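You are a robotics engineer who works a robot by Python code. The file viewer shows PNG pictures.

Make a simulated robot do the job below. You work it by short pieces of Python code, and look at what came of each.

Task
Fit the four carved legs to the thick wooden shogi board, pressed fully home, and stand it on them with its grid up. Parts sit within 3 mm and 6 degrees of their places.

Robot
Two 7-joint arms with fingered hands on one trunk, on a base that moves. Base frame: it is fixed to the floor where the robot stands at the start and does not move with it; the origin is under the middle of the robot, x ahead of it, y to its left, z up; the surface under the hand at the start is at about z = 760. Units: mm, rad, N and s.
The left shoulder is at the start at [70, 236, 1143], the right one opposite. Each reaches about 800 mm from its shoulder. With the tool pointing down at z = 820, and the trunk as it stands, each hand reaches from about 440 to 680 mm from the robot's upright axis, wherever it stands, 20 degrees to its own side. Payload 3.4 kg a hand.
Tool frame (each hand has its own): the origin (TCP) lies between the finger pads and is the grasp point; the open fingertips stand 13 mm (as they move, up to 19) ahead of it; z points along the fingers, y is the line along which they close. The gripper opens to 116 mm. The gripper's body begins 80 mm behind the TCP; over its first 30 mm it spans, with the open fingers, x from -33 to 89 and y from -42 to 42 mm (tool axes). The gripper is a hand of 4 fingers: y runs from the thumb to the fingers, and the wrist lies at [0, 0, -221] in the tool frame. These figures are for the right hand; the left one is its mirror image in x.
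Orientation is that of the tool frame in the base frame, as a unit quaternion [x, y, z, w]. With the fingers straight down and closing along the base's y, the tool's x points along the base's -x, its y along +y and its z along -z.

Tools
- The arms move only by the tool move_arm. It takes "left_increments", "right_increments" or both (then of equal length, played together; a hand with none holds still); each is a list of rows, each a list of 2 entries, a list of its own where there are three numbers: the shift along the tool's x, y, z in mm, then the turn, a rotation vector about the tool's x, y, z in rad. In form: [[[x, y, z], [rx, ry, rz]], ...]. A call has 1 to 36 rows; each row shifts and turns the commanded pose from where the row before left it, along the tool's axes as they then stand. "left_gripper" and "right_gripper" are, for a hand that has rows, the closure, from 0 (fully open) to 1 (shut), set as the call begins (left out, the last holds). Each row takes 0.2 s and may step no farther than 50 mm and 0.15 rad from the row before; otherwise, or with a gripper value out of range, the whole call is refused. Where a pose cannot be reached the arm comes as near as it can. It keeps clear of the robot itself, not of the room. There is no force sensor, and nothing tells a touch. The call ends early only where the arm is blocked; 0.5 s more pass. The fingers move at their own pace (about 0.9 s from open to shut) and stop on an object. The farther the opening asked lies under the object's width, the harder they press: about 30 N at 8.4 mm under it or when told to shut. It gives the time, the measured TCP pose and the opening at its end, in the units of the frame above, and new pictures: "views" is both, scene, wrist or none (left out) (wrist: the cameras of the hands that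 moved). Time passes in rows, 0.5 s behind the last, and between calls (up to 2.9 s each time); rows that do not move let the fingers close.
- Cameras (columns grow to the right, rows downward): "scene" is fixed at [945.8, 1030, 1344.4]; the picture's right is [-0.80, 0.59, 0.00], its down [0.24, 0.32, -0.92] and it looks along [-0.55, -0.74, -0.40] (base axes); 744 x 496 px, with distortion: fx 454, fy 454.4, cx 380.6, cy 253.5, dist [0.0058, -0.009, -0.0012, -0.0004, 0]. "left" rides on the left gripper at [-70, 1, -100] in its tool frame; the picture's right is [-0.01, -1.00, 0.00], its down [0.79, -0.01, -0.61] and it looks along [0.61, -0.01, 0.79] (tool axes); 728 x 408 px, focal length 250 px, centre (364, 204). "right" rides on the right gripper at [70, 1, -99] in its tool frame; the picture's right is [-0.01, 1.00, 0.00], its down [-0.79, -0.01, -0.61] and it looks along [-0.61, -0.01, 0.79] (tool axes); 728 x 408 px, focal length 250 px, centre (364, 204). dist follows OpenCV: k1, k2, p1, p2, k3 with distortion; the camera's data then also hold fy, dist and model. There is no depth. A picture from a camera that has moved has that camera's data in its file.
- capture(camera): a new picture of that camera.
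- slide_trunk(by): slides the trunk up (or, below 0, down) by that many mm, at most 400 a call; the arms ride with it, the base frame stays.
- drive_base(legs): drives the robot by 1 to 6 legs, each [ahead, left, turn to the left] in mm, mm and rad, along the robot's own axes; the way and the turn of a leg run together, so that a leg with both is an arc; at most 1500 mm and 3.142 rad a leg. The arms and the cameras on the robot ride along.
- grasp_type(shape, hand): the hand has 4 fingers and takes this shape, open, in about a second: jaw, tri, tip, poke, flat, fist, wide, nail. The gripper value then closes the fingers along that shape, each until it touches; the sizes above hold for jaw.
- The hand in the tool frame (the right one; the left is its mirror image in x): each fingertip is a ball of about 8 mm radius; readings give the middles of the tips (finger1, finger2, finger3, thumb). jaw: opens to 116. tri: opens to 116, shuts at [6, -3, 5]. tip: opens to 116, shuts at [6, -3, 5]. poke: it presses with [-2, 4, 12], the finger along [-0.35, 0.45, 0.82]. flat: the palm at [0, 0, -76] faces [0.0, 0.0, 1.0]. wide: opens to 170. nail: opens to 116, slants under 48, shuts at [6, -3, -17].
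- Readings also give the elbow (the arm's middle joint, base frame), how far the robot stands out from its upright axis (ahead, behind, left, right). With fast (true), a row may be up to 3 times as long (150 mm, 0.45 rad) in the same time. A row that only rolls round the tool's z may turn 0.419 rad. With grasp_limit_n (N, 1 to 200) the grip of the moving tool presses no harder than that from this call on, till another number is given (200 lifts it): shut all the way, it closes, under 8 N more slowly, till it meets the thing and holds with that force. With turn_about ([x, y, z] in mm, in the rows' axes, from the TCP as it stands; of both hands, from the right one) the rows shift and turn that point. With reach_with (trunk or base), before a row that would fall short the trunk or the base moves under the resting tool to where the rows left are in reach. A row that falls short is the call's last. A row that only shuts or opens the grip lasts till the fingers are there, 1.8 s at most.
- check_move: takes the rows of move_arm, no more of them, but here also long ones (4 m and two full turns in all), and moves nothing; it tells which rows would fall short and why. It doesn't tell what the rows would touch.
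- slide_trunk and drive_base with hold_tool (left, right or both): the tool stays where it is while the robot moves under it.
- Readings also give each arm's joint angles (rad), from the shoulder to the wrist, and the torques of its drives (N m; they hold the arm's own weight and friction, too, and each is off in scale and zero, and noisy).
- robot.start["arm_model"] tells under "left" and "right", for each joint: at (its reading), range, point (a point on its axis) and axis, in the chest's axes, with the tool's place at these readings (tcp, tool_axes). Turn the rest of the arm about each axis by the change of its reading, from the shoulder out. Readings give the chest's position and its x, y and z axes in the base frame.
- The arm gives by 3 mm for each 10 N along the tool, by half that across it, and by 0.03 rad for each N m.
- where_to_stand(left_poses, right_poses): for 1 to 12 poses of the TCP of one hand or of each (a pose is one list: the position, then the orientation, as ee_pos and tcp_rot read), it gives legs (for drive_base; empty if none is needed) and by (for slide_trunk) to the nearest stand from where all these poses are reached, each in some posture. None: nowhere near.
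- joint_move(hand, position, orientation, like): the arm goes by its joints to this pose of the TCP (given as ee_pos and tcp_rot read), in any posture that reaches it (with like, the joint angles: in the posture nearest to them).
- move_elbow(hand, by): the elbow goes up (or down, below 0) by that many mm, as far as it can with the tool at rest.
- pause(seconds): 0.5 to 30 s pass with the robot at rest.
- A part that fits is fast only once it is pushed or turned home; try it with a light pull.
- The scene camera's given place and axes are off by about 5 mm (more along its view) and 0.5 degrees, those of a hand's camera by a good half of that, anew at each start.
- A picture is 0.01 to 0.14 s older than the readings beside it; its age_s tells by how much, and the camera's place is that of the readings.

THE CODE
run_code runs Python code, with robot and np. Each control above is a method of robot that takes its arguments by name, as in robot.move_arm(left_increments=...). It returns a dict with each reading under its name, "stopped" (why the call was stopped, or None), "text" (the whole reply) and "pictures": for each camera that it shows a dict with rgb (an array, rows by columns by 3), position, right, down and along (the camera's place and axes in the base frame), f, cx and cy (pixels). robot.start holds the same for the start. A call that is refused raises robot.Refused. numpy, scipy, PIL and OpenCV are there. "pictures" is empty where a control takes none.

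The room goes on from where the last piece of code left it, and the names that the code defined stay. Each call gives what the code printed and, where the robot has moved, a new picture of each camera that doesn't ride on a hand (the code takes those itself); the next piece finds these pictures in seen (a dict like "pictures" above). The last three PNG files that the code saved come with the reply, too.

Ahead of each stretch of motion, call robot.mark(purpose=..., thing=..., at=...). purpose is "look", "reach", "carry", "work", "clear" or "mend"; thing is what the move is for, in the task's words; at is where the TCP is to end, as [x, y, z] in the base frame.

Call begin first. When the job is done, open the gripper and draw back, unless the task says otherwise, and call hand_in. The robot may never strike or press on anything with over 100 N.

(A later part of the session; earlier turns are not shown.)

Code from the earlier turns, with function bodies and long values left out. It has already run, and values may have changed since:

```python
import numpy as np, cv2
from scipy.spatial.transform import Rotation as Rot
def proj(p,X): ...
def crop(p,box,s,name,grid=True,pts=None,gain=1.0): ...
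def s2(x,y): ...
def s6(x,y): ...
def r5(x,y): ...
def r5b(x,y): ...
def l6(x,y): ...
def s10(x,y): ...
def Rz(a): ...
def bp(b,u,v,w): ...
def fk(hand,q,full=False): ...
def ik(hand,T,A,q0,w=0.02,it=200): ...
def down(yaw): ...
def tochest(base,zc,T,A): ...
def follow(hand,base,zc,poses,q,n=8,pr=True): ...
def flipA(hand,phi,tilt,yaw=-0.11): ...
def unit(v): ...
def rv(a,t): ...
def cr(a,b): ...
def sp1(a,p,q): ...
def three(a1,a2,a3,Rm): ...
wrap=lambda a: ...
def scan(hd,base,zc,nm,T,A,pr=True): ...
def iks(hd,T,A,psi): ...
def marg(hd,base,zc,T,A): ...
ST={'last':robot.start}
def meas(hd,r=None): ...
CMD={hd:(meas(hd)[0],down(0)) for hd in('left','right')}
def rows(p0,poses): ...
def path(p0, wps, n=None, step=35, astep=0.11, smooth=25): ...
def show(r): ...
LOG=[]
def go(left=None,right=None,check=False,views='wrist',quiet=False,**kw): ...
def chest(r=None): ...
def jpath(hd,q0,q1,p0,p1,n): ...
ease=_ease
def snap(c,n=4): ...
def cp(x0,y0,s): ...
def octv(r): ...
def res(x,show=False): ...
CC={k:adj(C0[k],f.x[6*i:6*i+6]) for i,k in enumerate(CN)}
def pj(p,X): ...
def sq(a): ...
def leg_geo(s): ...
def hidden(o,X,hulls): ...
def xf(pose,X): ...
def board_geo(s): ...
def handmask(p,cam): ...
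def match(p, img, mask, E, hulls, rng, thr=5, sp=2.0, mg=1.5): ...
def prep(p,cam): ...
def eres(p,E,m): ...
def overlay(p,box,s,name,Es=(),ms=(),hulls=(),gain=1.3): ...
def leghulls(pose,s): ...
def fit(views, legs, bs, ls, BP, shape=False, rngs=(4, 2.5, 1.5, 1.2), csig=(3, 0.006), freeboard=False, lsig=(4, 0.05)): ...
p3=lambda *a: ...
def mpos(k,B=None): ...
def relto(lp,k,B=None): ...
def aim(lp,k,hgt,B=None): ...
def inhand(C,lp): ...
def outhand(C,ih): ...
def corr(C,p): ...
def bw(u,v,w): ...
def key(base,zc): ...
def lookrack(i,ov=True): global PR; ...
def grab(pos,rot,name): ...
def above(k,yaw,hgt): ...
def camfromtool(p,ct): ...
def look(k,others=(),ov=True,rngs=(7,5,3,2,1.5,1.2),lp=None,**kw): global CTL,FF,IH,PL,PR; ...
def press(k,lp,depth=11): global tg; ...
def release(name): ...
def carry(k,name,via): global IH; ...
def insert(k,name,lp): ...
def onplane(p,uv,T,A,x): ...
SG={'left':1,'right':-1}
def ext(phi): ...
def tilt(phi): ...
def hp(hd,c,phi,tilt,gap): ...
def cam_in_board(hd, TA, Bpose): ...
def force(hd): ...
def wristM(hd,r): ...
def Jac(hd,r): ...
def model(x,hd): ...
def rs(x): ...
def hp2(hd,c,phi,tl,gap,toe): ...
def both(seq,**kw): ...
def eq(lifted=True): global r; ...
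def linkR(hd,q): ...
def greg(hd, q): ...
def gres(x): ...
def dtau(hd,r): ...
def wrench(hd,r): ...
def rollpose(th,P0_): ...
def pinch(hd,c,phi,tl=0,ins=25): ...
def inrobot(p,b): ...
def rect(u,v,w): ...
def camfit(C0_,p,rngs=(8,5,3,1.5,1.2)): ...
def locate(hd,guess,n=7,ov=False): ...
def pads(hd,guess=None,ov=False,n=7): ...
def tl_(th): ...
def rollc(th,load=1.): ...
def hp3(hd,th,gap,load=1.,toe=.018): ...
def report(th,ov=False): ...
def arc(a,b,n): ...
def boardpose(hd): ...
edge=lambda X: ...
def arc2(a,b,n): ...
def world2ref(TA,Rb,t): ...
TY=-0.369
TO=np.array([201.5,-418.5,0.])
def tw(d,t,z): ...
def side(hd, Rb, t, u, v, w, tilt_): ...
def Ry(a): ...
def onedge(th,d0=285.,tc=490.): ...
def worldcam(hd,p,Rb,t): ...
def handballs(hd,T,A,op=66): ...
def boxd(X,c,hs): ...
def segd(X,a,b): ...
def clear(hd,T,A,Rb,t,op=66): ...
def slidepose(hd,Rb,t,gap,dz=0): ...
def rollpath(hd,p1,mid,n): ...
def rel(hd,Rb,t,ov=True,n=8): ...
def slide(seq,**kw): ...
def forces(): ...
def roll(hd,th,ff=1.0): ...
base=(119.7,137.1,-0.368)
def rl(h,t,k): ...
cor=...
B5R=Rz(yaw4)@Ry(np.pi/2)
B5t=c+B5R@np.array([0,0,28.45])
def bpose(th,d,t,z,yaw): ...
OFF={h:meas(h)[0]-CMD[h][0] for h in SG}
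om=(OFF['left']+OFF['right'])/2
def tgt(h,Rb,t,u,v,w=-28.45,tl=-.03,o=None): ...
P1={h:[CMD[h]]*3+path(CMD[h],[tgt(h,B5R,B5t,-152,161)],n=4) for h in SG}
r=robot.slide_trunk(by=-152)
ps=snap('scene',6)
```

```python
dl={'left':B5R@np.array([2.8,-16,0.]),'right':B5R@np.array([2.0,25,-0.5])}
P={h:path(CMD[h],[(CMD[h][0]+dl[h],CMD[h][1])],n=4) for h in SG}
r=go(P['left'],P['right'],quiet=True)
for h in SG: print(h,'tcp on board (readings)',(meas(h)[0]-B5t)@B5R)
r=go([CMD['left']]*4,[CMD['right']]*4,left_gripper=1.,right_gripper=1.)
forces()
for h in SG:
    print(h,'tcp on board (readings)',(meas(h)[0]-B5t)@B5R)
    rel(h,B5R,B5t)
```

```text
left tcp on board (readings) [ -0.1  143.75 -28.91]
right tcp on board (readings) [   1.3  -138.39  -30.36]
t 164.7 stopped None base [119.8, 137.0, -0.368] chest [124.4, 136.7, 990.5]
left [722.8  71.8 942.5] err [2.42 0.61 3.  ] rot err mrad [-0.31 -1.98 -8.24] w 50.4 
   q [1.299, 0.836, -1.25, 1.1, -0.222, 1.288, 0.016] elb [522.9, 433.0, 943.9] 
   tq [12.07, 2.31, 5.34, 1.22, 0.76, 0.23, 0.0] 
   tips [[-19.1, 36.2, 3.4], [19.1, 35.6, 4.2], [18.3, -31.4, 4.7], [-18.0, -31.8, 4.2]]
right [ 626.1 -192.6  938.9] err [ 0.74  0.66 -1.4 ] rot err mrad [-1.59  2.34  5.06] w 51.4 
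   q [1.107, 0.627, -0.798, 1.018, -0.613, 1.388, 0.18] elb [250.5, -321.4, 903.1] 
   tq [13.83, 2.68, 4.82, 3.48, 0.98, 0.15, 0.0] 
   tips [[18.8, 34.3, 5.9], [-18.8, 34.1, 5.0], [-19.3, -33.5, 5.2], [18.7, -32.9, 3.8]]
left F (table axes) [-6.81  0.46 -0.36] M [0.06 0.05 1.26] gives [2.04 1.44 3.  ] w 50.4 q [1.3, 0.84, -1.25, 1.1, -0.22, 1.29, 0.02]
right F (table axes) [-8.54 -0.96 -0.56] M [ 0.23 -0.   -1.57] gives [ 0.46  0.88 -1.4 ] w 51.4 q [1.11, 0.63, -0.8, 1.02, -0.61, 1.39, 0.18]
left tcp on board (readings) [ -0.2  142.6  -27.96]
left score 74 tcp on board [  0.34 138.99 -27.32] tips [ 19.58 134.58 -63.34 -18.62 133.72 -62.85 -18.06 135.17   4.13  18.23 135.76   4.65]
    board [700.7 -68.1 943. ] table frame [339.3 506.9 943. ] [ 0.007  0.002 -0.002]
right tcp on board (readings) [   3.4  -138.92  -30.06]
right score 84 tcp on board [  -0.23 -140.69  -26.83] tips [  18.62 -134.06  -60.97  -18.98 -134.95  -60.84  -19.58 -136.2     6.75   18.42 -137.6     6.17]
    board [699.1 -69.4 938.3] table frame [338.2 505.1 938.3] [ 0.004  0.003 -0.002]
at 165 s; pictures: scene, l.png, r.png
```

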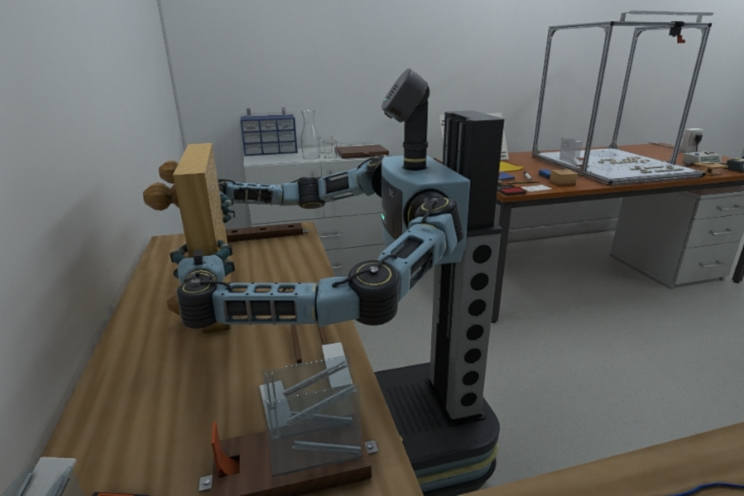

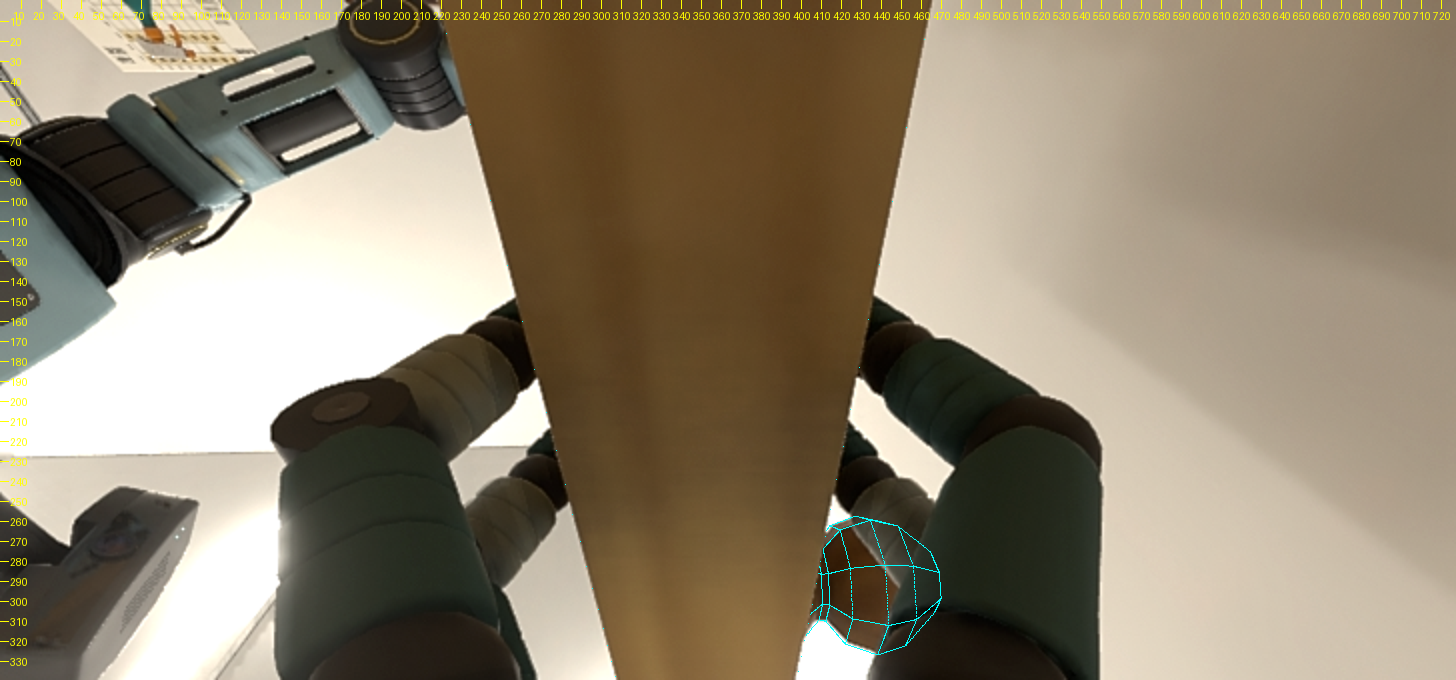

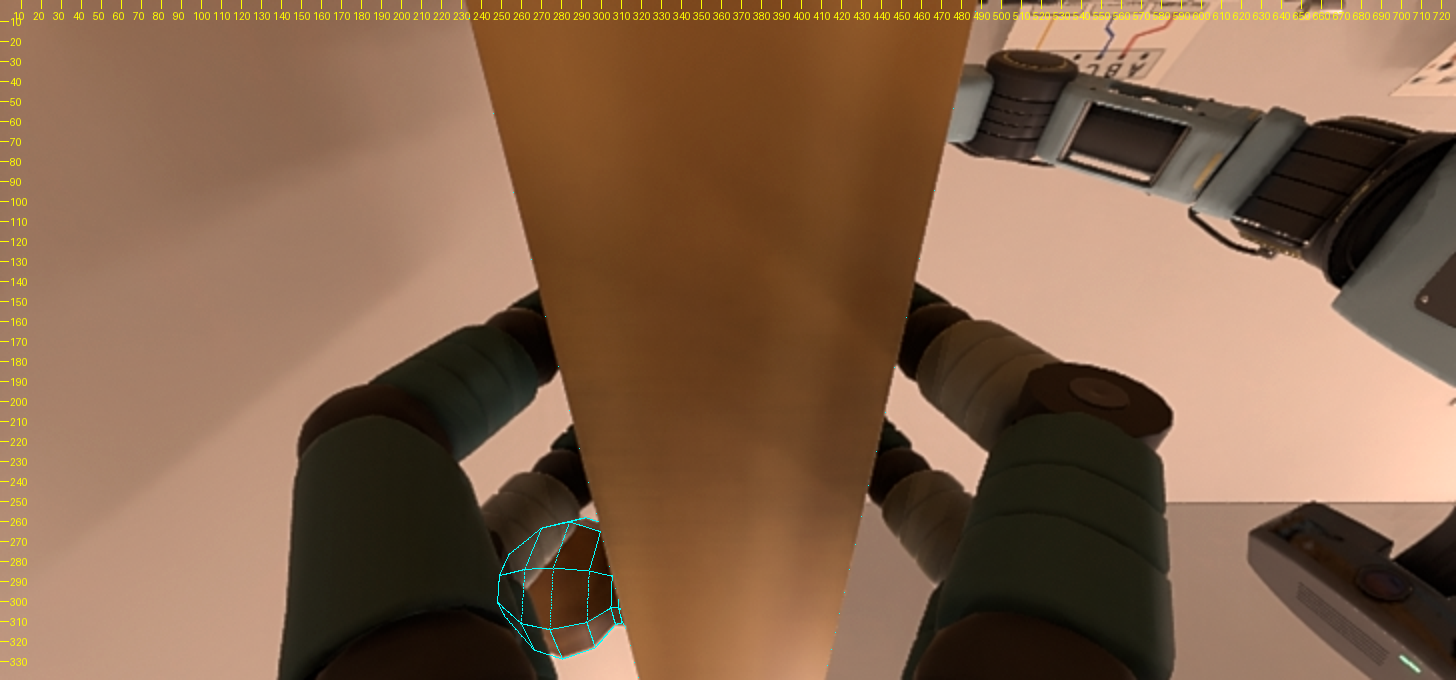

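```python
G1={h:(CMD[h][0].copy(),CMD[h][1].copy()) for h in SG}; M1={h:meas(h) for h in SG}
robot.mark(purpose='carry',thing='shogi board',at=[float(v) for v in side('right',*bpose(np.pi,240,503,858.7,TY+.026),0,140,-28.45,-.03)[0]])
P={h:path(CMD[h],[(CMD[h][0]+np.array([0,0,18.]),CMD[h][1])],n=6) for h in SG}
r=go(P['left'],P['right'])
forces()
dz=np.mean([meas(h)[0]-M1[h][0] for h in SG],0); print('hands moved',Rz(-TY)@dz)
for h in SG: rel(h,B5R,B5t+dz)
ps=snap('scene',6); crop(ps,(140,110,330,350),4,'s.png',pts=proj(CC['S'],cor@B5R.T+B5t+dz),gain=1.5)
```

```text
t 166.4 stopped None base [119.7, 137.1, -0.368] chest [129.0, 135.3, 989.6]
left [724.6  73.6 956.7] err [ 4.22  2.41 -0.8 ] rot err mrad [ 1.46  2.81 -7.09] w 50.7 
   q [1.323, 0.859, -1.241, 1.141, -0.223, 1.269, 0.056] elb [523.0, 439.2, 950.5] 
   tq [20.65, 2.27, 13.12, 0.86, 5.1, -0.37, -0.06] 
   tips [[-19.1, 36.2, 3.4], [19.1, 35.6, 4.2], [18.3, -31.4, 4.7], [-18.5, -30.8, 3.9]]
right [ 628.6 -193.2  957.6] err [ 3.24  0.06 -0.7 ] rot err mrad [-3.99  5.84  8.2 ] w 51.3 
   q [1.131, 0.646, -0.794, 1.054, -0.613, 1.375, 0.229] elb [249.8, -321.3, 910.9] 
   tq [23.48, 1.86, 11.86, 4.48, 4.62, -1.21, -0.09] 
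   tips [[18.8, 34.3, 5.9], [-18.8, 34.1, 5.0], [-19.3, -33.5, 5.2], [18.7, -32.9, 3.8]]
left F (table axes) [ 0.79  3.1  15.9 ] M [-0.77 -0.05 -0.12] gives [ 3.07  3.77 -0.8 ] w 50.7 q [1.32, 0.86, -1.24, 1.14, -0.22, 1.27, 0.06]
right F (table axes) [ 2.46 -2.67 16.08] M [ 0.46 -0.09  0.36] gives [ 3.    1.22 -0.7 ] w 51.3 q [1.13, 0.65, -0.79, 1.05, -0.61, 1.38, 0.23]
hands moved [ 1.79  1.34 16.45]
left score 76 tcp on board [ -0.03 139.11 -27.21] tips [ 19.37 134.78 -63.15 -18.83 133.7  -62.8  -18.54 135.2    4.18  18.26 136.27   3.83]
    board [702.5 -66.4 957.4] table frame [340.2 509.1 957.4] [ 0.007  0.011 -0.007]
right score 89 tcp on board [  -0.71 -140.73  -26.72] tips [  18.23 -134.02  -60.8   -19.37 -135.03  -60.79  -20.18 -136.33    6.79   17.83 -137.6     6.34]
    board [701.1 -69.7 955.4] table frame [340.1 505.6 955.4] [-0.     0.009 -0.009]
at 166 s; pictures: scene, l.png, r.png, s.png
```

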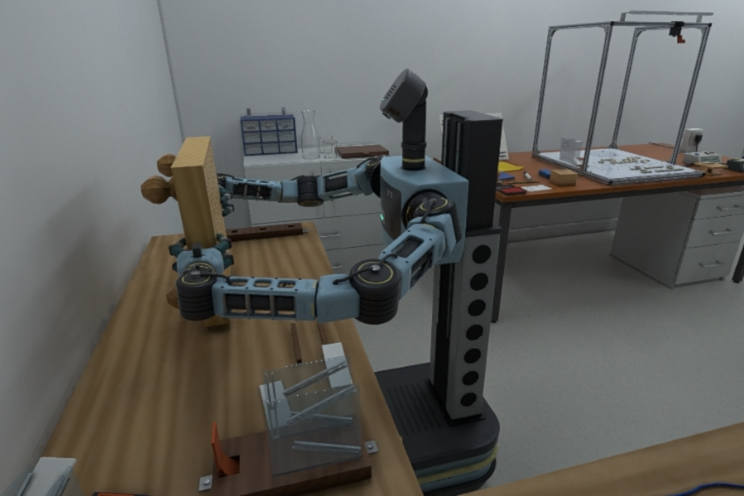

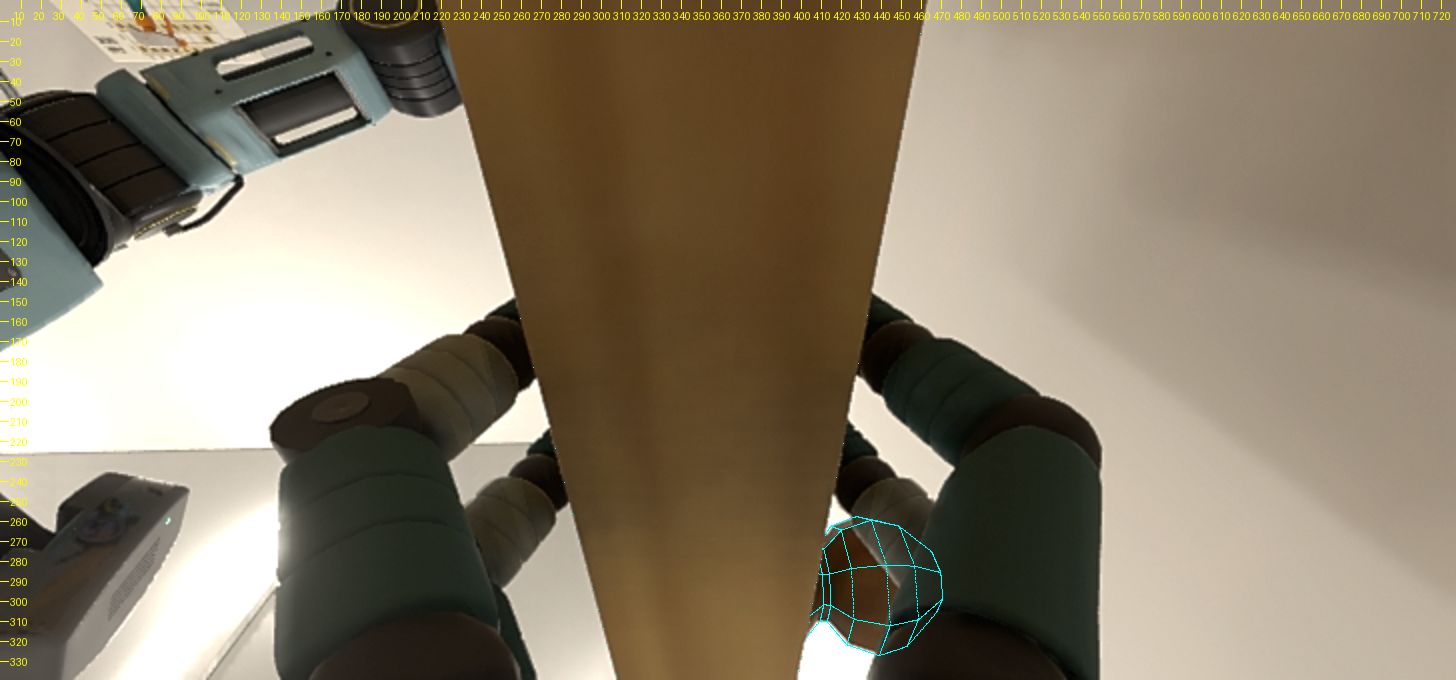

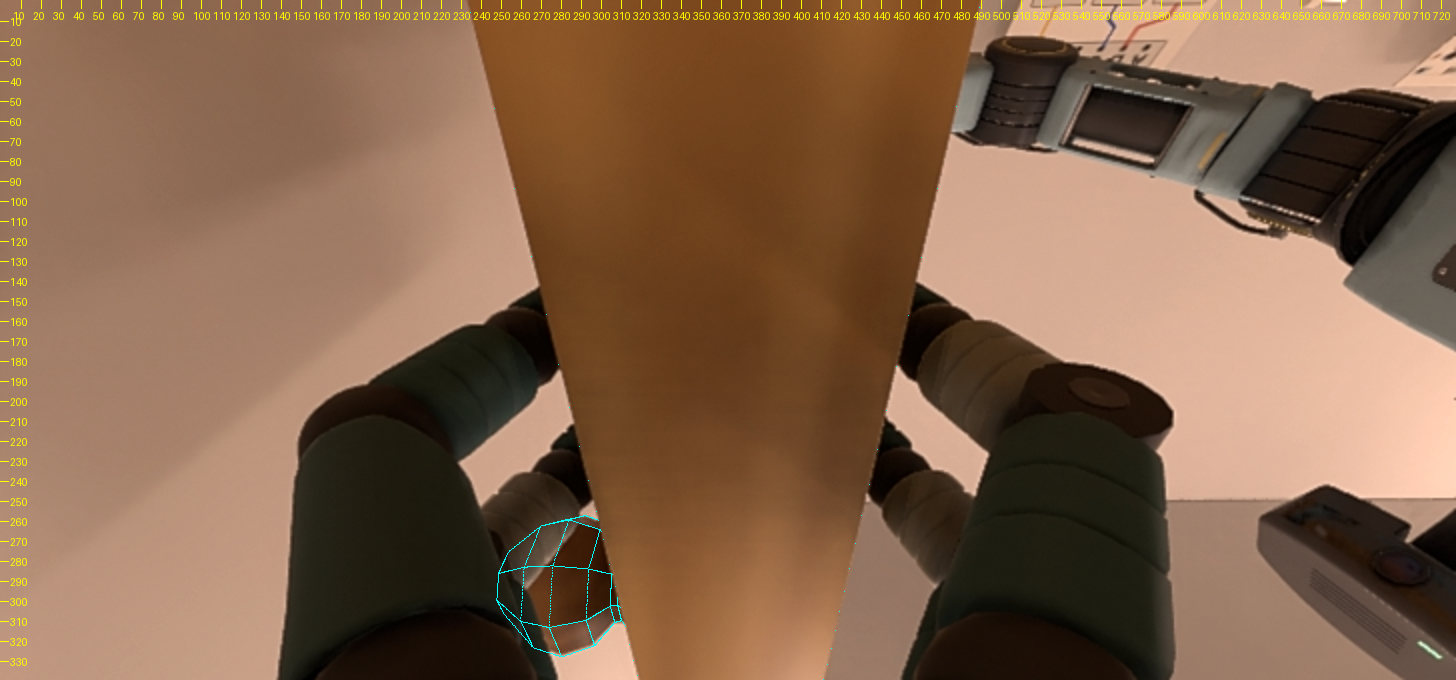

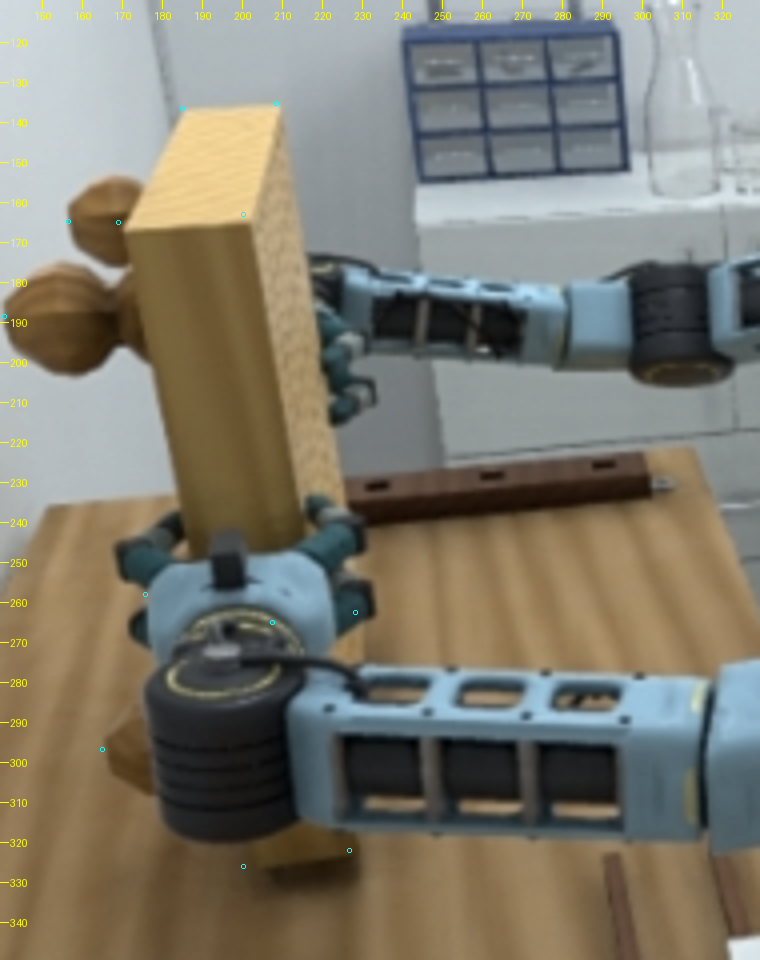

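```python
from scipy.interpolate import PchipInterpolator as PI_
G2={h:(CMD[h][0].copy(),CMD[h][1].copy()) for h in SG}; c0=(G2['left'][0]+G2['right'][0])/2; c0t=Rz(-TY)@(c0-TO); print(c0t)
AX2=B5R[:,1]
zf=PI_([0,10,25,45,60,75,90],[c0t[2],968,970,958,940,914,877])
def turn(h,ph,c):
    R_=Rot.from_rotvec(AX2*ph).as_matrix(); return c+R_@(G2[h][0]-c0),R_@G2[h][1]
S_=ease(24,0.25); P={h:[] for h in SG}
for s in S_:
    ph=s*np.pi/2; c=tw(c0t[0]+(238-c0t[0])*s,c0t[1]+(494-c0t[1])*s,float(zf(90*s)))
    ext=max(182.5*np.cos(ph)+28.45*np.sin(ph),126.5*np.cos(ph)+73.5*np.sin(ph)+28,126.5*np.cos(ph)+98.85*np.sin(ph))
    print('%.0f:%.0f'%(np.degrees(ph),c[2]-ext-759.8),end=' ')
    for h in SG: P[h].append(turn(h,ph,c))
print(); rc=go(P['left'],P['right'],check=True)
if 'every row is in reach' in rc['text']:
    r=go(P['left'],P['right']); forces()
    B6R=Rot.from_rotvec(AX2*np.pi/2).as_matrix()@B5R; cm=(meas('left')[0]+meas('right')[0])/2; B6t=cm+B6R@np.array([0,0,27.5])
    for h in SG: rel(h,B6R,B6t)
    ps=snap('scene',6); crop(ps,(170,190,400,360),5,'s.png',pts=proj(CC['S'],cor@B6R.T+B6t),gain=1.5)
```

```text
[310.71 503.42 957.9 ]
1:16 3:18 5:20 8:23 12:24 17:27 22:30 26:34 31:34 36:32 40:30 45:29 50:28 54:27 59:25 64:25 68:24 73:23 78:22 82:20 85:19 87:17 89:16 90:16 
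every row is in reach
left fingertips at the last pose, as now bent (base frame): [[631.0, 92.0, 915.0], [666.0, 80.0, 915.0], [667.0, 81.0, 848.0], [631.0, 94.0, 848.0]]
right fingertips at the last pose, as now bent (base frame): [[540.0, -164.0, 911.0], [575.0, -177.0, 911.0], [575.0, -179.0, 844.0], [539.0, -167.0, 844.0]]
t 171.8 stopped None base [119.7, 137.1, -0.368] chest [127.1, 134.7, 989.6]
left [652.6  89.4 877. ] err [4.04 0.55 0.25] rot err mrad [-0.2  -2.    3.31] w 51.9 
   q [1.323, 1.084, -1.553, 1.501, -0.035, 1.117, 1.347] elb [495.3, 491.3, 954.0] 
   tq [17.34, 2.42, 14.05, 1.51, 5.07, 0.97, -0.07] 
   tips [[-19.3, 33.7, 4.2], [19.2, 33.7, 4.3], [19.6, -34.2, 4.1], [-19.1, -33.7, 3.7]]
right [ 557.2 -176.5  875. ] err [ 2.44 -0.46 -2.25] rot err mrad [ 2.73  0.06 -0.85] w 52.3 
   q [0.986, 0.946, -1.049, 1.407, -0.347, 1.22, 1.548] elb [171.9, -356.9, 903.1] 
   tq [19.02, 3.46, 12.64, 3.42, 4.14, 0.16, -0.06] 
   tips [[18.8, 32.2, 4.1], [-19.6, 32.2, 5.2], [-18.6, -35.4, 5.2], [18.9, -35.6, 4.0]]
left F (table axes) [-4.18  1.86 17.98] M [-0.72 -0.12  1.17] gives [3.57 1.97 0.25] w 51.9 q [1.32, 1.08, -1.55, 1.5, -0.04, 1.12, 1.35]
right F (table axes) [-1.36 -2.99 15.51] M [ 0.15 -0.1  -0.26] gives [ 2.44  0.45 -2.25] w 52.3 q [0.99, 0.95, -1.05, 1.41, -0.35, 1.22, 1.55]
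left score 80 tcp on board [ -1.35 138.95 -30.4 ] tips [ 18.11 134.25 -63.94 -20.39 134.16 -64.12 -21.11 135.36   3.76  17.59 135.74   3.44]
    board [605.  -40.6 844.4] table frame [240.1 498.  844.4] [-0.016  0.003 -0.003]
right score 79 tcp on board [  -0.84 -140.63  -29.04] tips [  18.08 -135.29  -60.99  -20.33 -134.48  -61.14  -19.65 -136.79    6.42   17.86 -137.71    6.77]
    board [602.7 -43.2 846.9] table frame [238.9 494.7 846.9] [-0.007  0.006 -0.007]
at 172 s; pictures: scene, l.png, r.png, s.png
```

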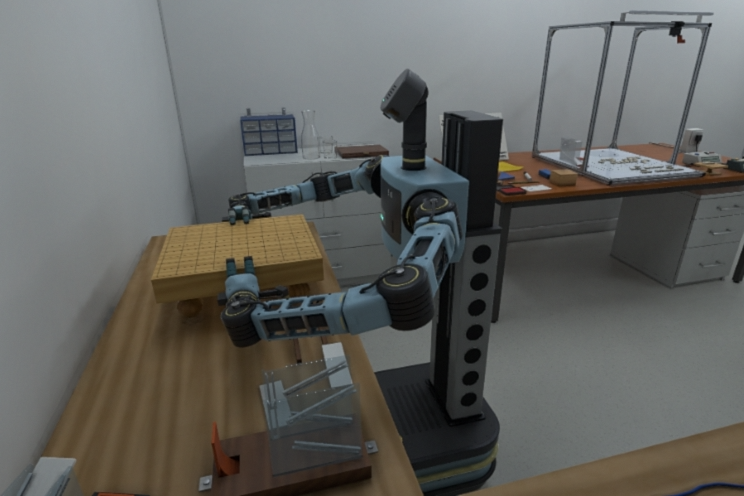

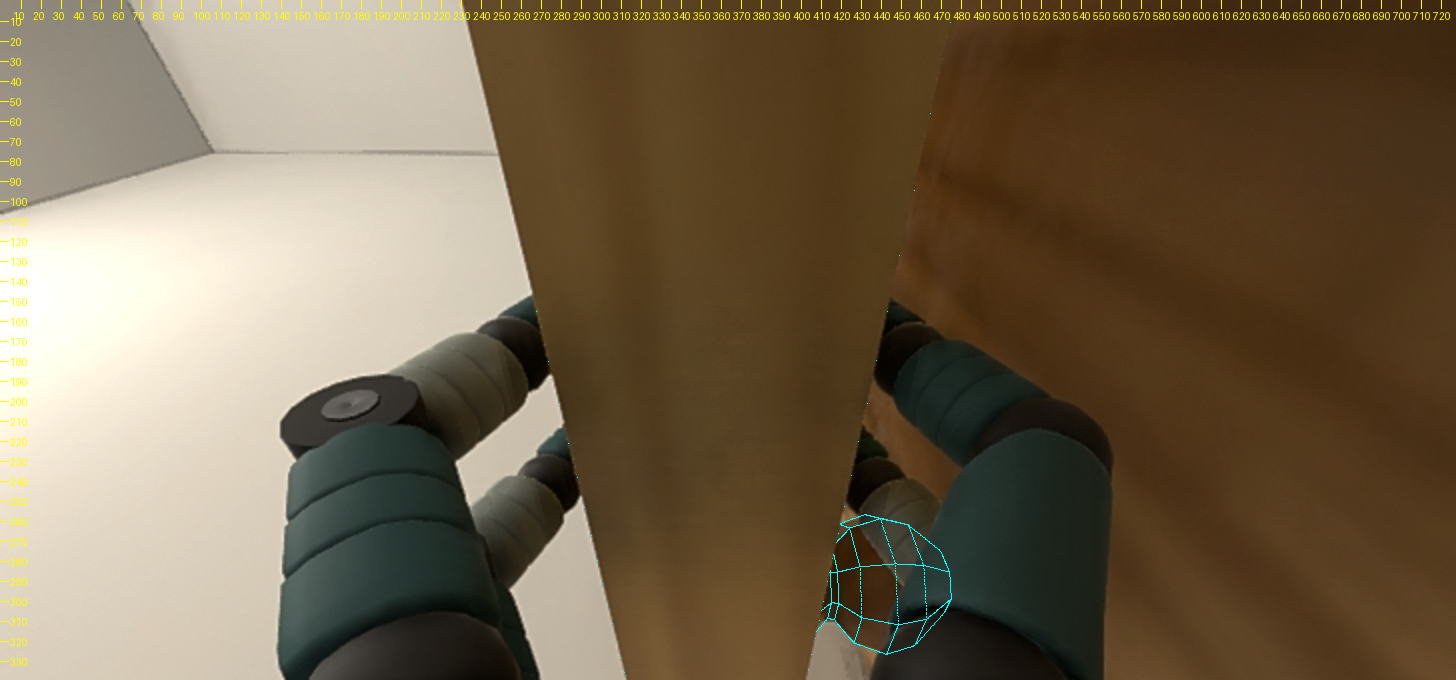

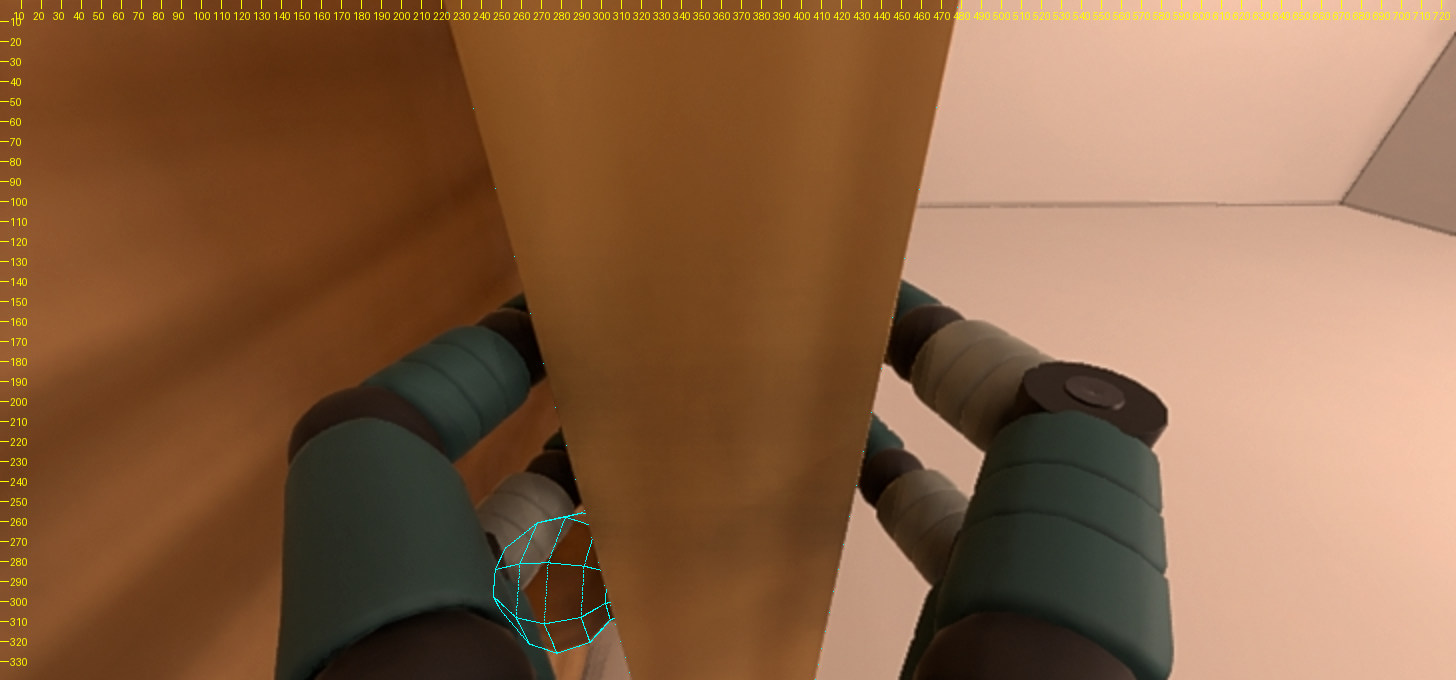

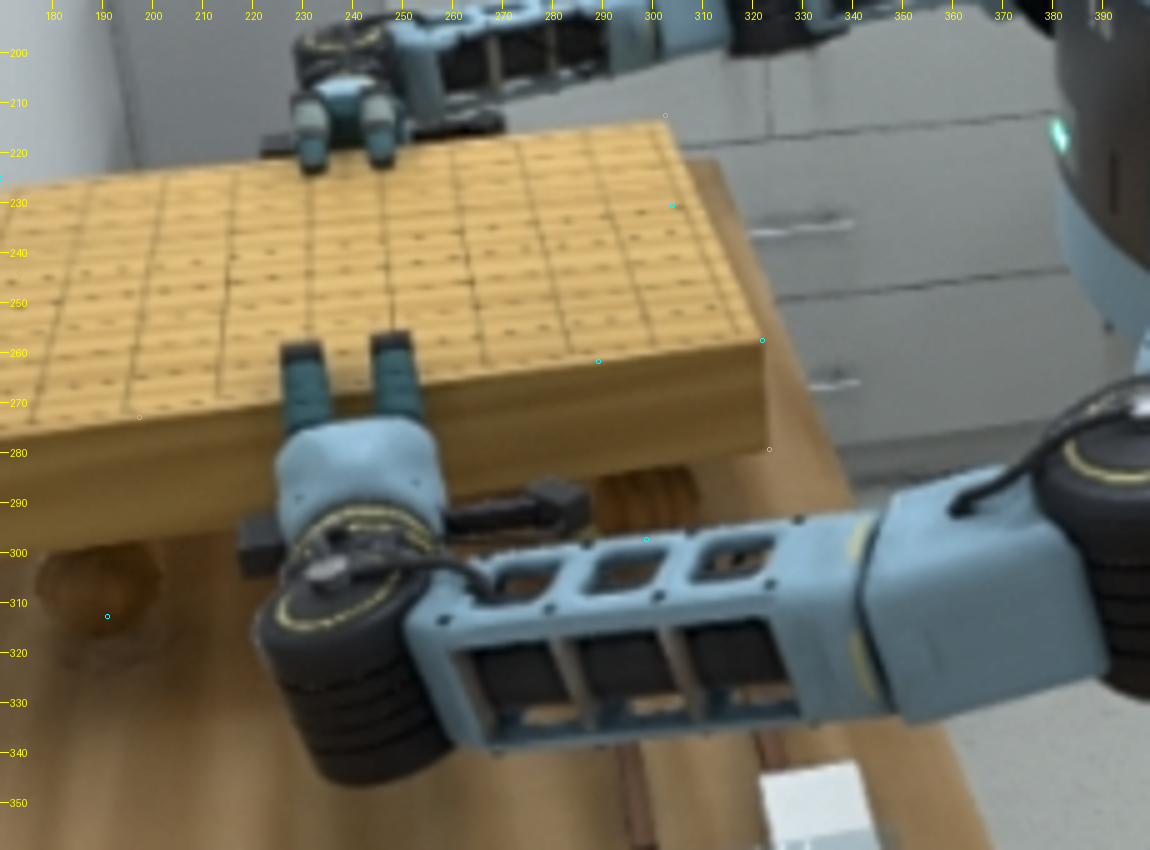

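```python
P={h:path(CMD[h],[(CMD[h][0]+np.array([0,0,-20.]),CMD[h][1])],n=9) for h in SG}
r=go(P['left'],P['right']); forces()
cm=(meas('left')[0]+meas('right')[0])/2; B6t=cm.copy(); B6t[2]=830.2
for h in SG: rel(h,B6R,B6t)
ps=snap('scene',6); crop(ps,(140,190,370,360),5,'s.png',pts=proj(CC['S'],cor@B6R.T+B6t),gain=1.5)
```

```text
t 173.7 stopped None base [119.8, 137.1, -0.368] chest [125.1, 137.2, 990.0]
left [652.2  91.5 859.9] err [3.64 2.65 3.15] rot err mrad [-4.4  -1.27  3.54] w 51.8 
   q [1.283, 1.066, -1.553, 1.471, -0.028, 1.129, 1.3] elb [493.5, 486.6, 947.0] 
   tq [14.99, 1.63, 10.51, 1.65, 3.54, 1.37, -0.03] 
   tips [[-19.3, 33.7, 4.2], [19.2, 33.7, 4.3], [19.6, -34.2, 4.1], [-17.9, -33.8, 3.6]]
right [ 556.6 -175.2  860.1] err [1.84 0.84 2.85] rot err mrad [ 2.25 -2.73 -0.81] w 52.1 
   q [0.963, 0.927, -1.056, 1.379, -0.354, 1.227, 1.51] elb [178.4, -356.6, 900.2] 
   tq [12.65, 3.17, 6.47, 2.31, 1.32, 0.6, -0.06] 
   tips [[18.8, 32.2, 4.1], [-19.6, 32.2, 5.2], [-18.6, -35.4, 5.2], [18.9, -35.6, 4.0]]
left F (table axes) [-1.35  1.31 10.62] M [-0.76 -0.04 -0.06] gives [2.44 3.79 3.15] w 51.8 q [1.28, 1.07, -1.55, 1.47, -0.03, 1.13, 1.3]
right F (table axes) [ 0.81 -1.77  1.03] M [ 0.37 -0.07  0.71] gives [1.42 1.44 2.85] w 52.1 q [0.96, 0.93, -1.06, 1.38, -0.35, 1.23, 1.51]
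left score 83 tcp on board [ -1.15 138.9  -30.23] tips [ 18.28 134.02 -63.77 -20.22 133.89 -63.91 -20.88 135.49   3.97  16.62 136.02   3.7 ]
    board [605.  -39.  828.9] table frame [239.4 499.5 828.9] [-0.006  0.001 -0.004]
right score 76 tcp on board [  -1.15 -140.65  -28.63] tips [  17.78 -135.62  -60.63  -20.63 -134.85  -60.8   -19.97 -136.46    6.79   17.54 -137.34    7.15]
    board [601.7 -42.1 831. ] table frame [237.5 495.4 831. ] [ 0.003  0.003 -0.008]
at 174 s; pictures: scene, l.png, r.png, s.png
```

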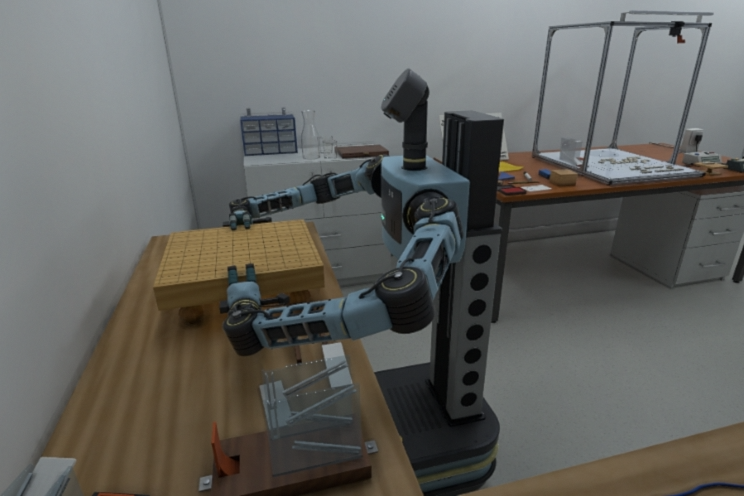

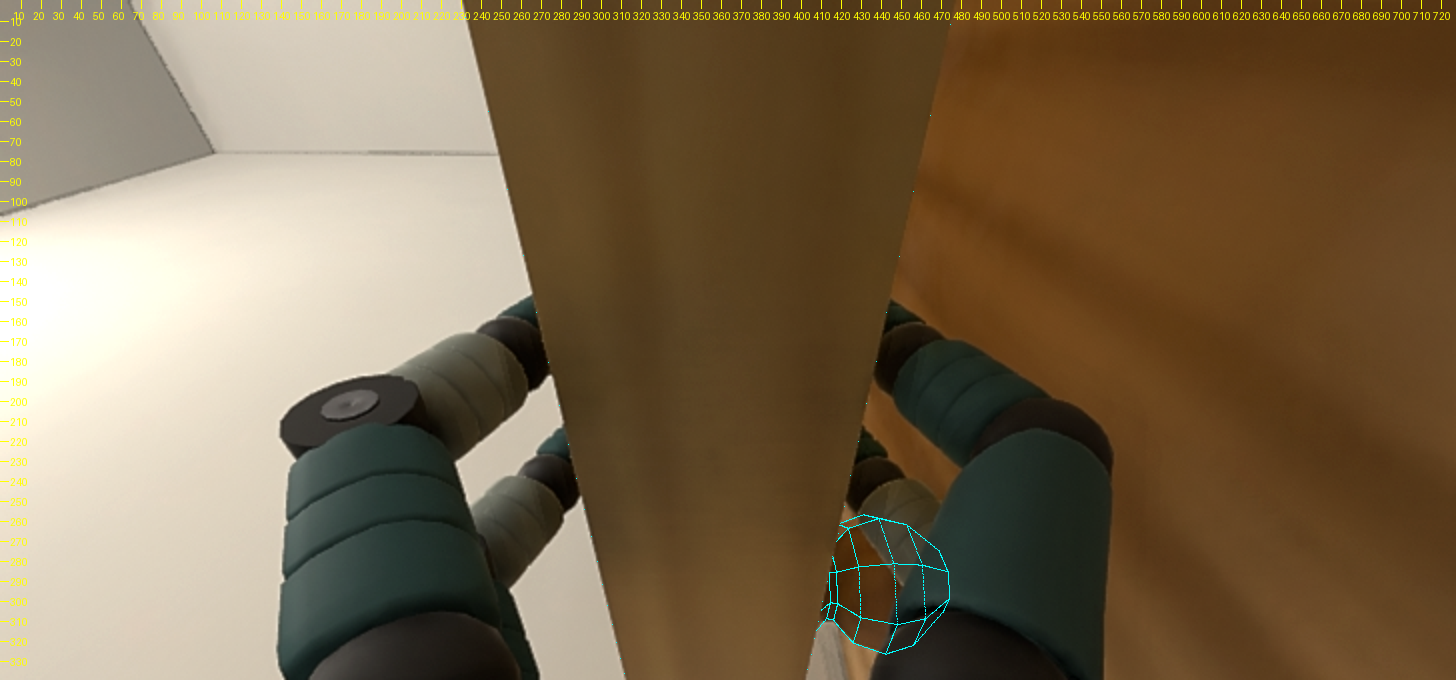

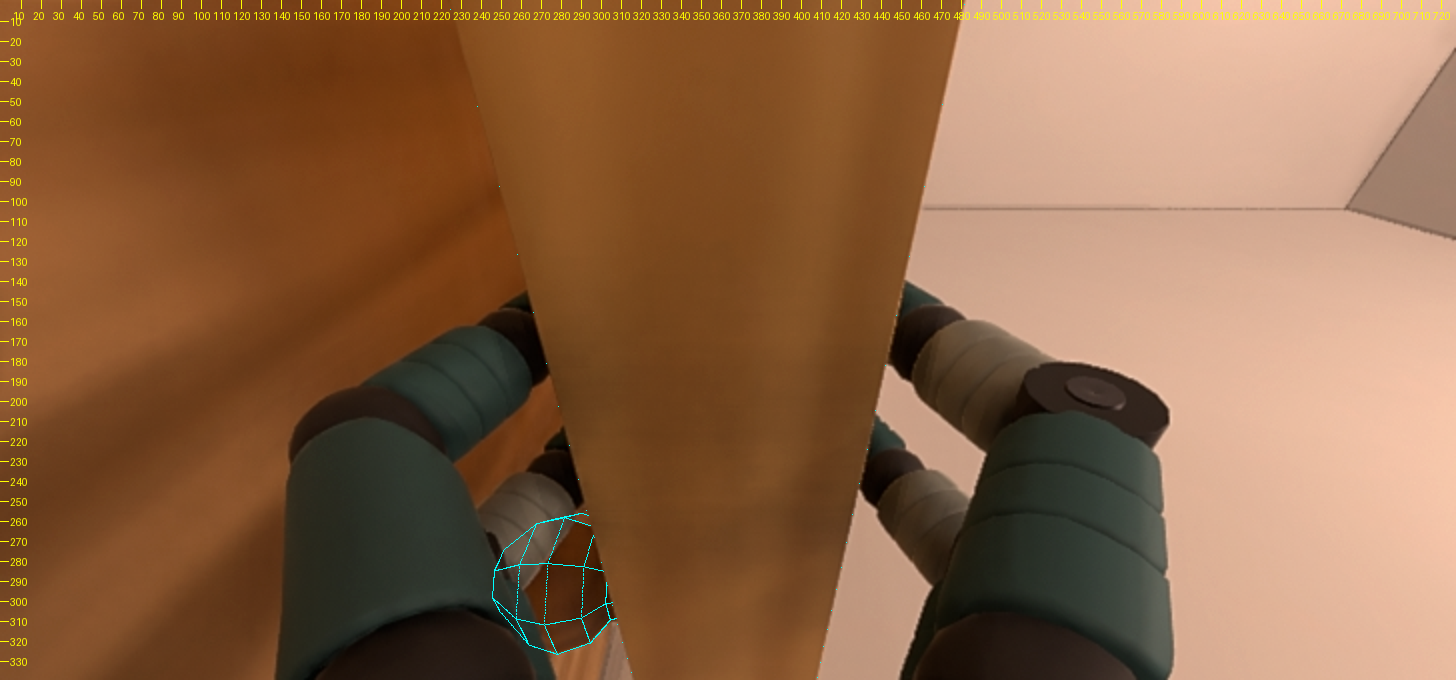

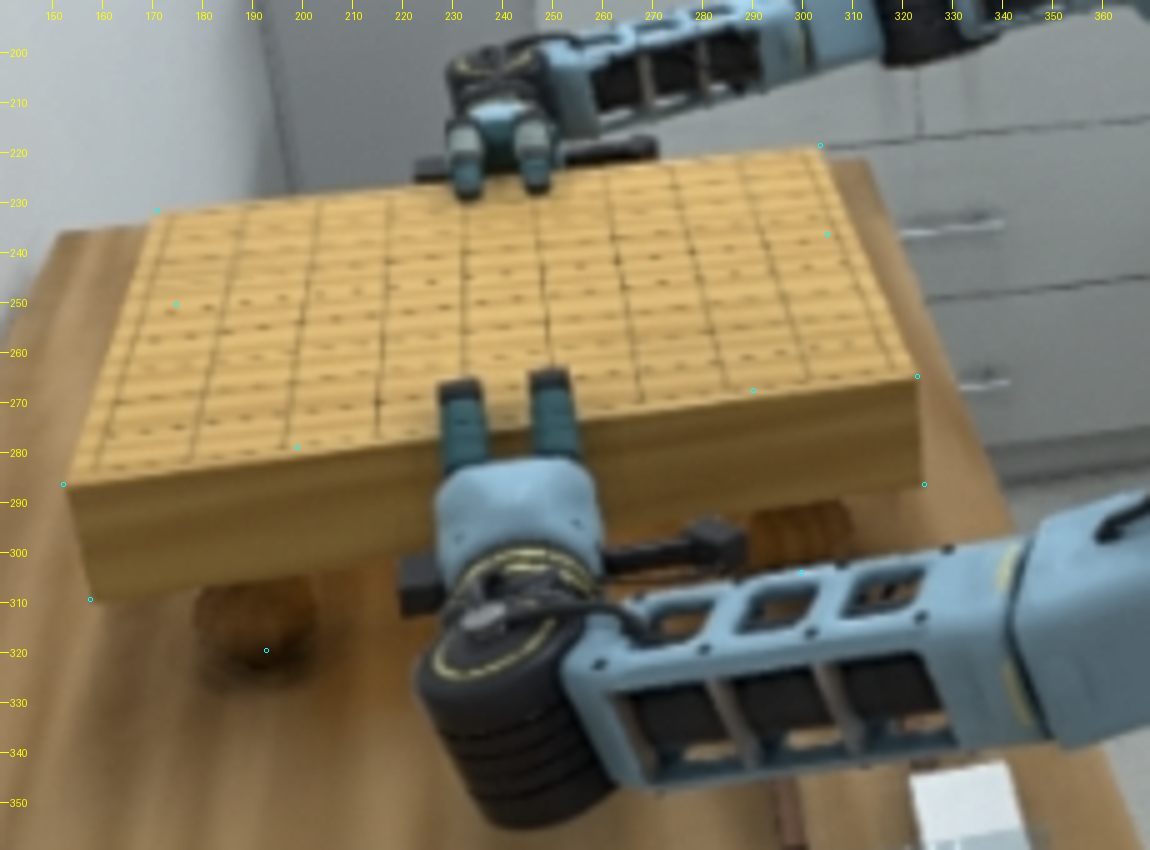

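```python
B6R=Rz(TY+.021)@Ry(np.pi); B6t=np.array([603.3,-40.6,830.2])
vv=B6R[:,1]
P={}
for h in SG:
    T,A=CMD[h]; a=(T+[0,0,-1.],A); b=(T+[0,0,-1.5],A)
    e=(b[0]+SG[h]*vv*72+[0,0,2.],A)
    P[h]=[a,b,b,b]+path(b,[e],n=6)
    print(h,clear(h,*e,B6R,B6t,82))
robot.mark(purpose='clear',thing='shogi board',at=[float(v) for v in P['right'][-1][0]])
r=go(P['left'],P['right'],left_gripper=.3,right_gripper=.3)
for h in SG: rel(h,B6R,B6t)
ps=snap('scene',6); crop(ps,(140,190,370,360),5,'s.png',pts=proj(CC['S'],cor@B6R.T+B6t),gain=1.5)
```

```text
left [ 53.86 106.76   6.64  62.91  65.75 572.9 ]
right [ 58.22 112.06   7.14 411.03 740.24  37.44]
t 176.3 stopped None base [119.8, 137.1, -0.368] chest [123.2, 137.8, 989.9]
left [675.4 159.7 858.6] err [2.29 3.17 1.35] rot err mrad [-3.23 -2.93  4.68] w 81.2 
   q [1.265, 1.122, -1.536, 1.312, -0.037, 1.344, 1.3] elb [486.0, 499.8, 946.1] 
   tq [10.18, 2.03, 5.88, -0.09, 0.92, 0.3, 0.1] 
   tips [[-19.3, 49.3, 4.5], [18.8, 49.4, 5.7], [18.9, -48.8, 4.4], [-18.8, -47.6, 5.1]]
right [ 531.4 -244.2  856.9] err [ 1.2  -0.48 -0.85] rot err mrad [-0.29 -0.83  0.57] w 82.4 
   q [0.969, 0.974, -1.031, 1.204, -0.33, 1.44, 1.475] elb [162.8, -359.0, 903.3] 
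   tq [11.4, 4.39, 5.48, 2.17, 0.91, 0.14, 0.02] 
   tips [[19.4, 48.4, 5.0], [-19.3, 47.8, 4.4], [-18.6, -48.6, 4.6], [19.6, -49.3, 4.7]]
left score 148 tcp on board [ -0.18 209.89 -28.29] tips [ 19.26 204.07 -77.39 -18.84 202.97 -77.58 -19.24 206.8   20.55  18.46 205.96  19.48]
    board [605.1 -38.  829.9] table frame [239.1 500.5 829.9] [-0.002 -0.001 -0.007]
right score 135 tcp on board [   1.33 -213.13  -25.62] tips [  20.82 -206.44  -73.77  -17.87 -207.68  -73.35  -17.52 -210.21   23.02   20.67 -209.51   23.88]
    board [600.9 -42.8 830.9] table frame [237.  494.5 830.9] [ 0.002  0.003 -0.022]
at 176 s; pictures: scene, l.png, r.png, s.png
```

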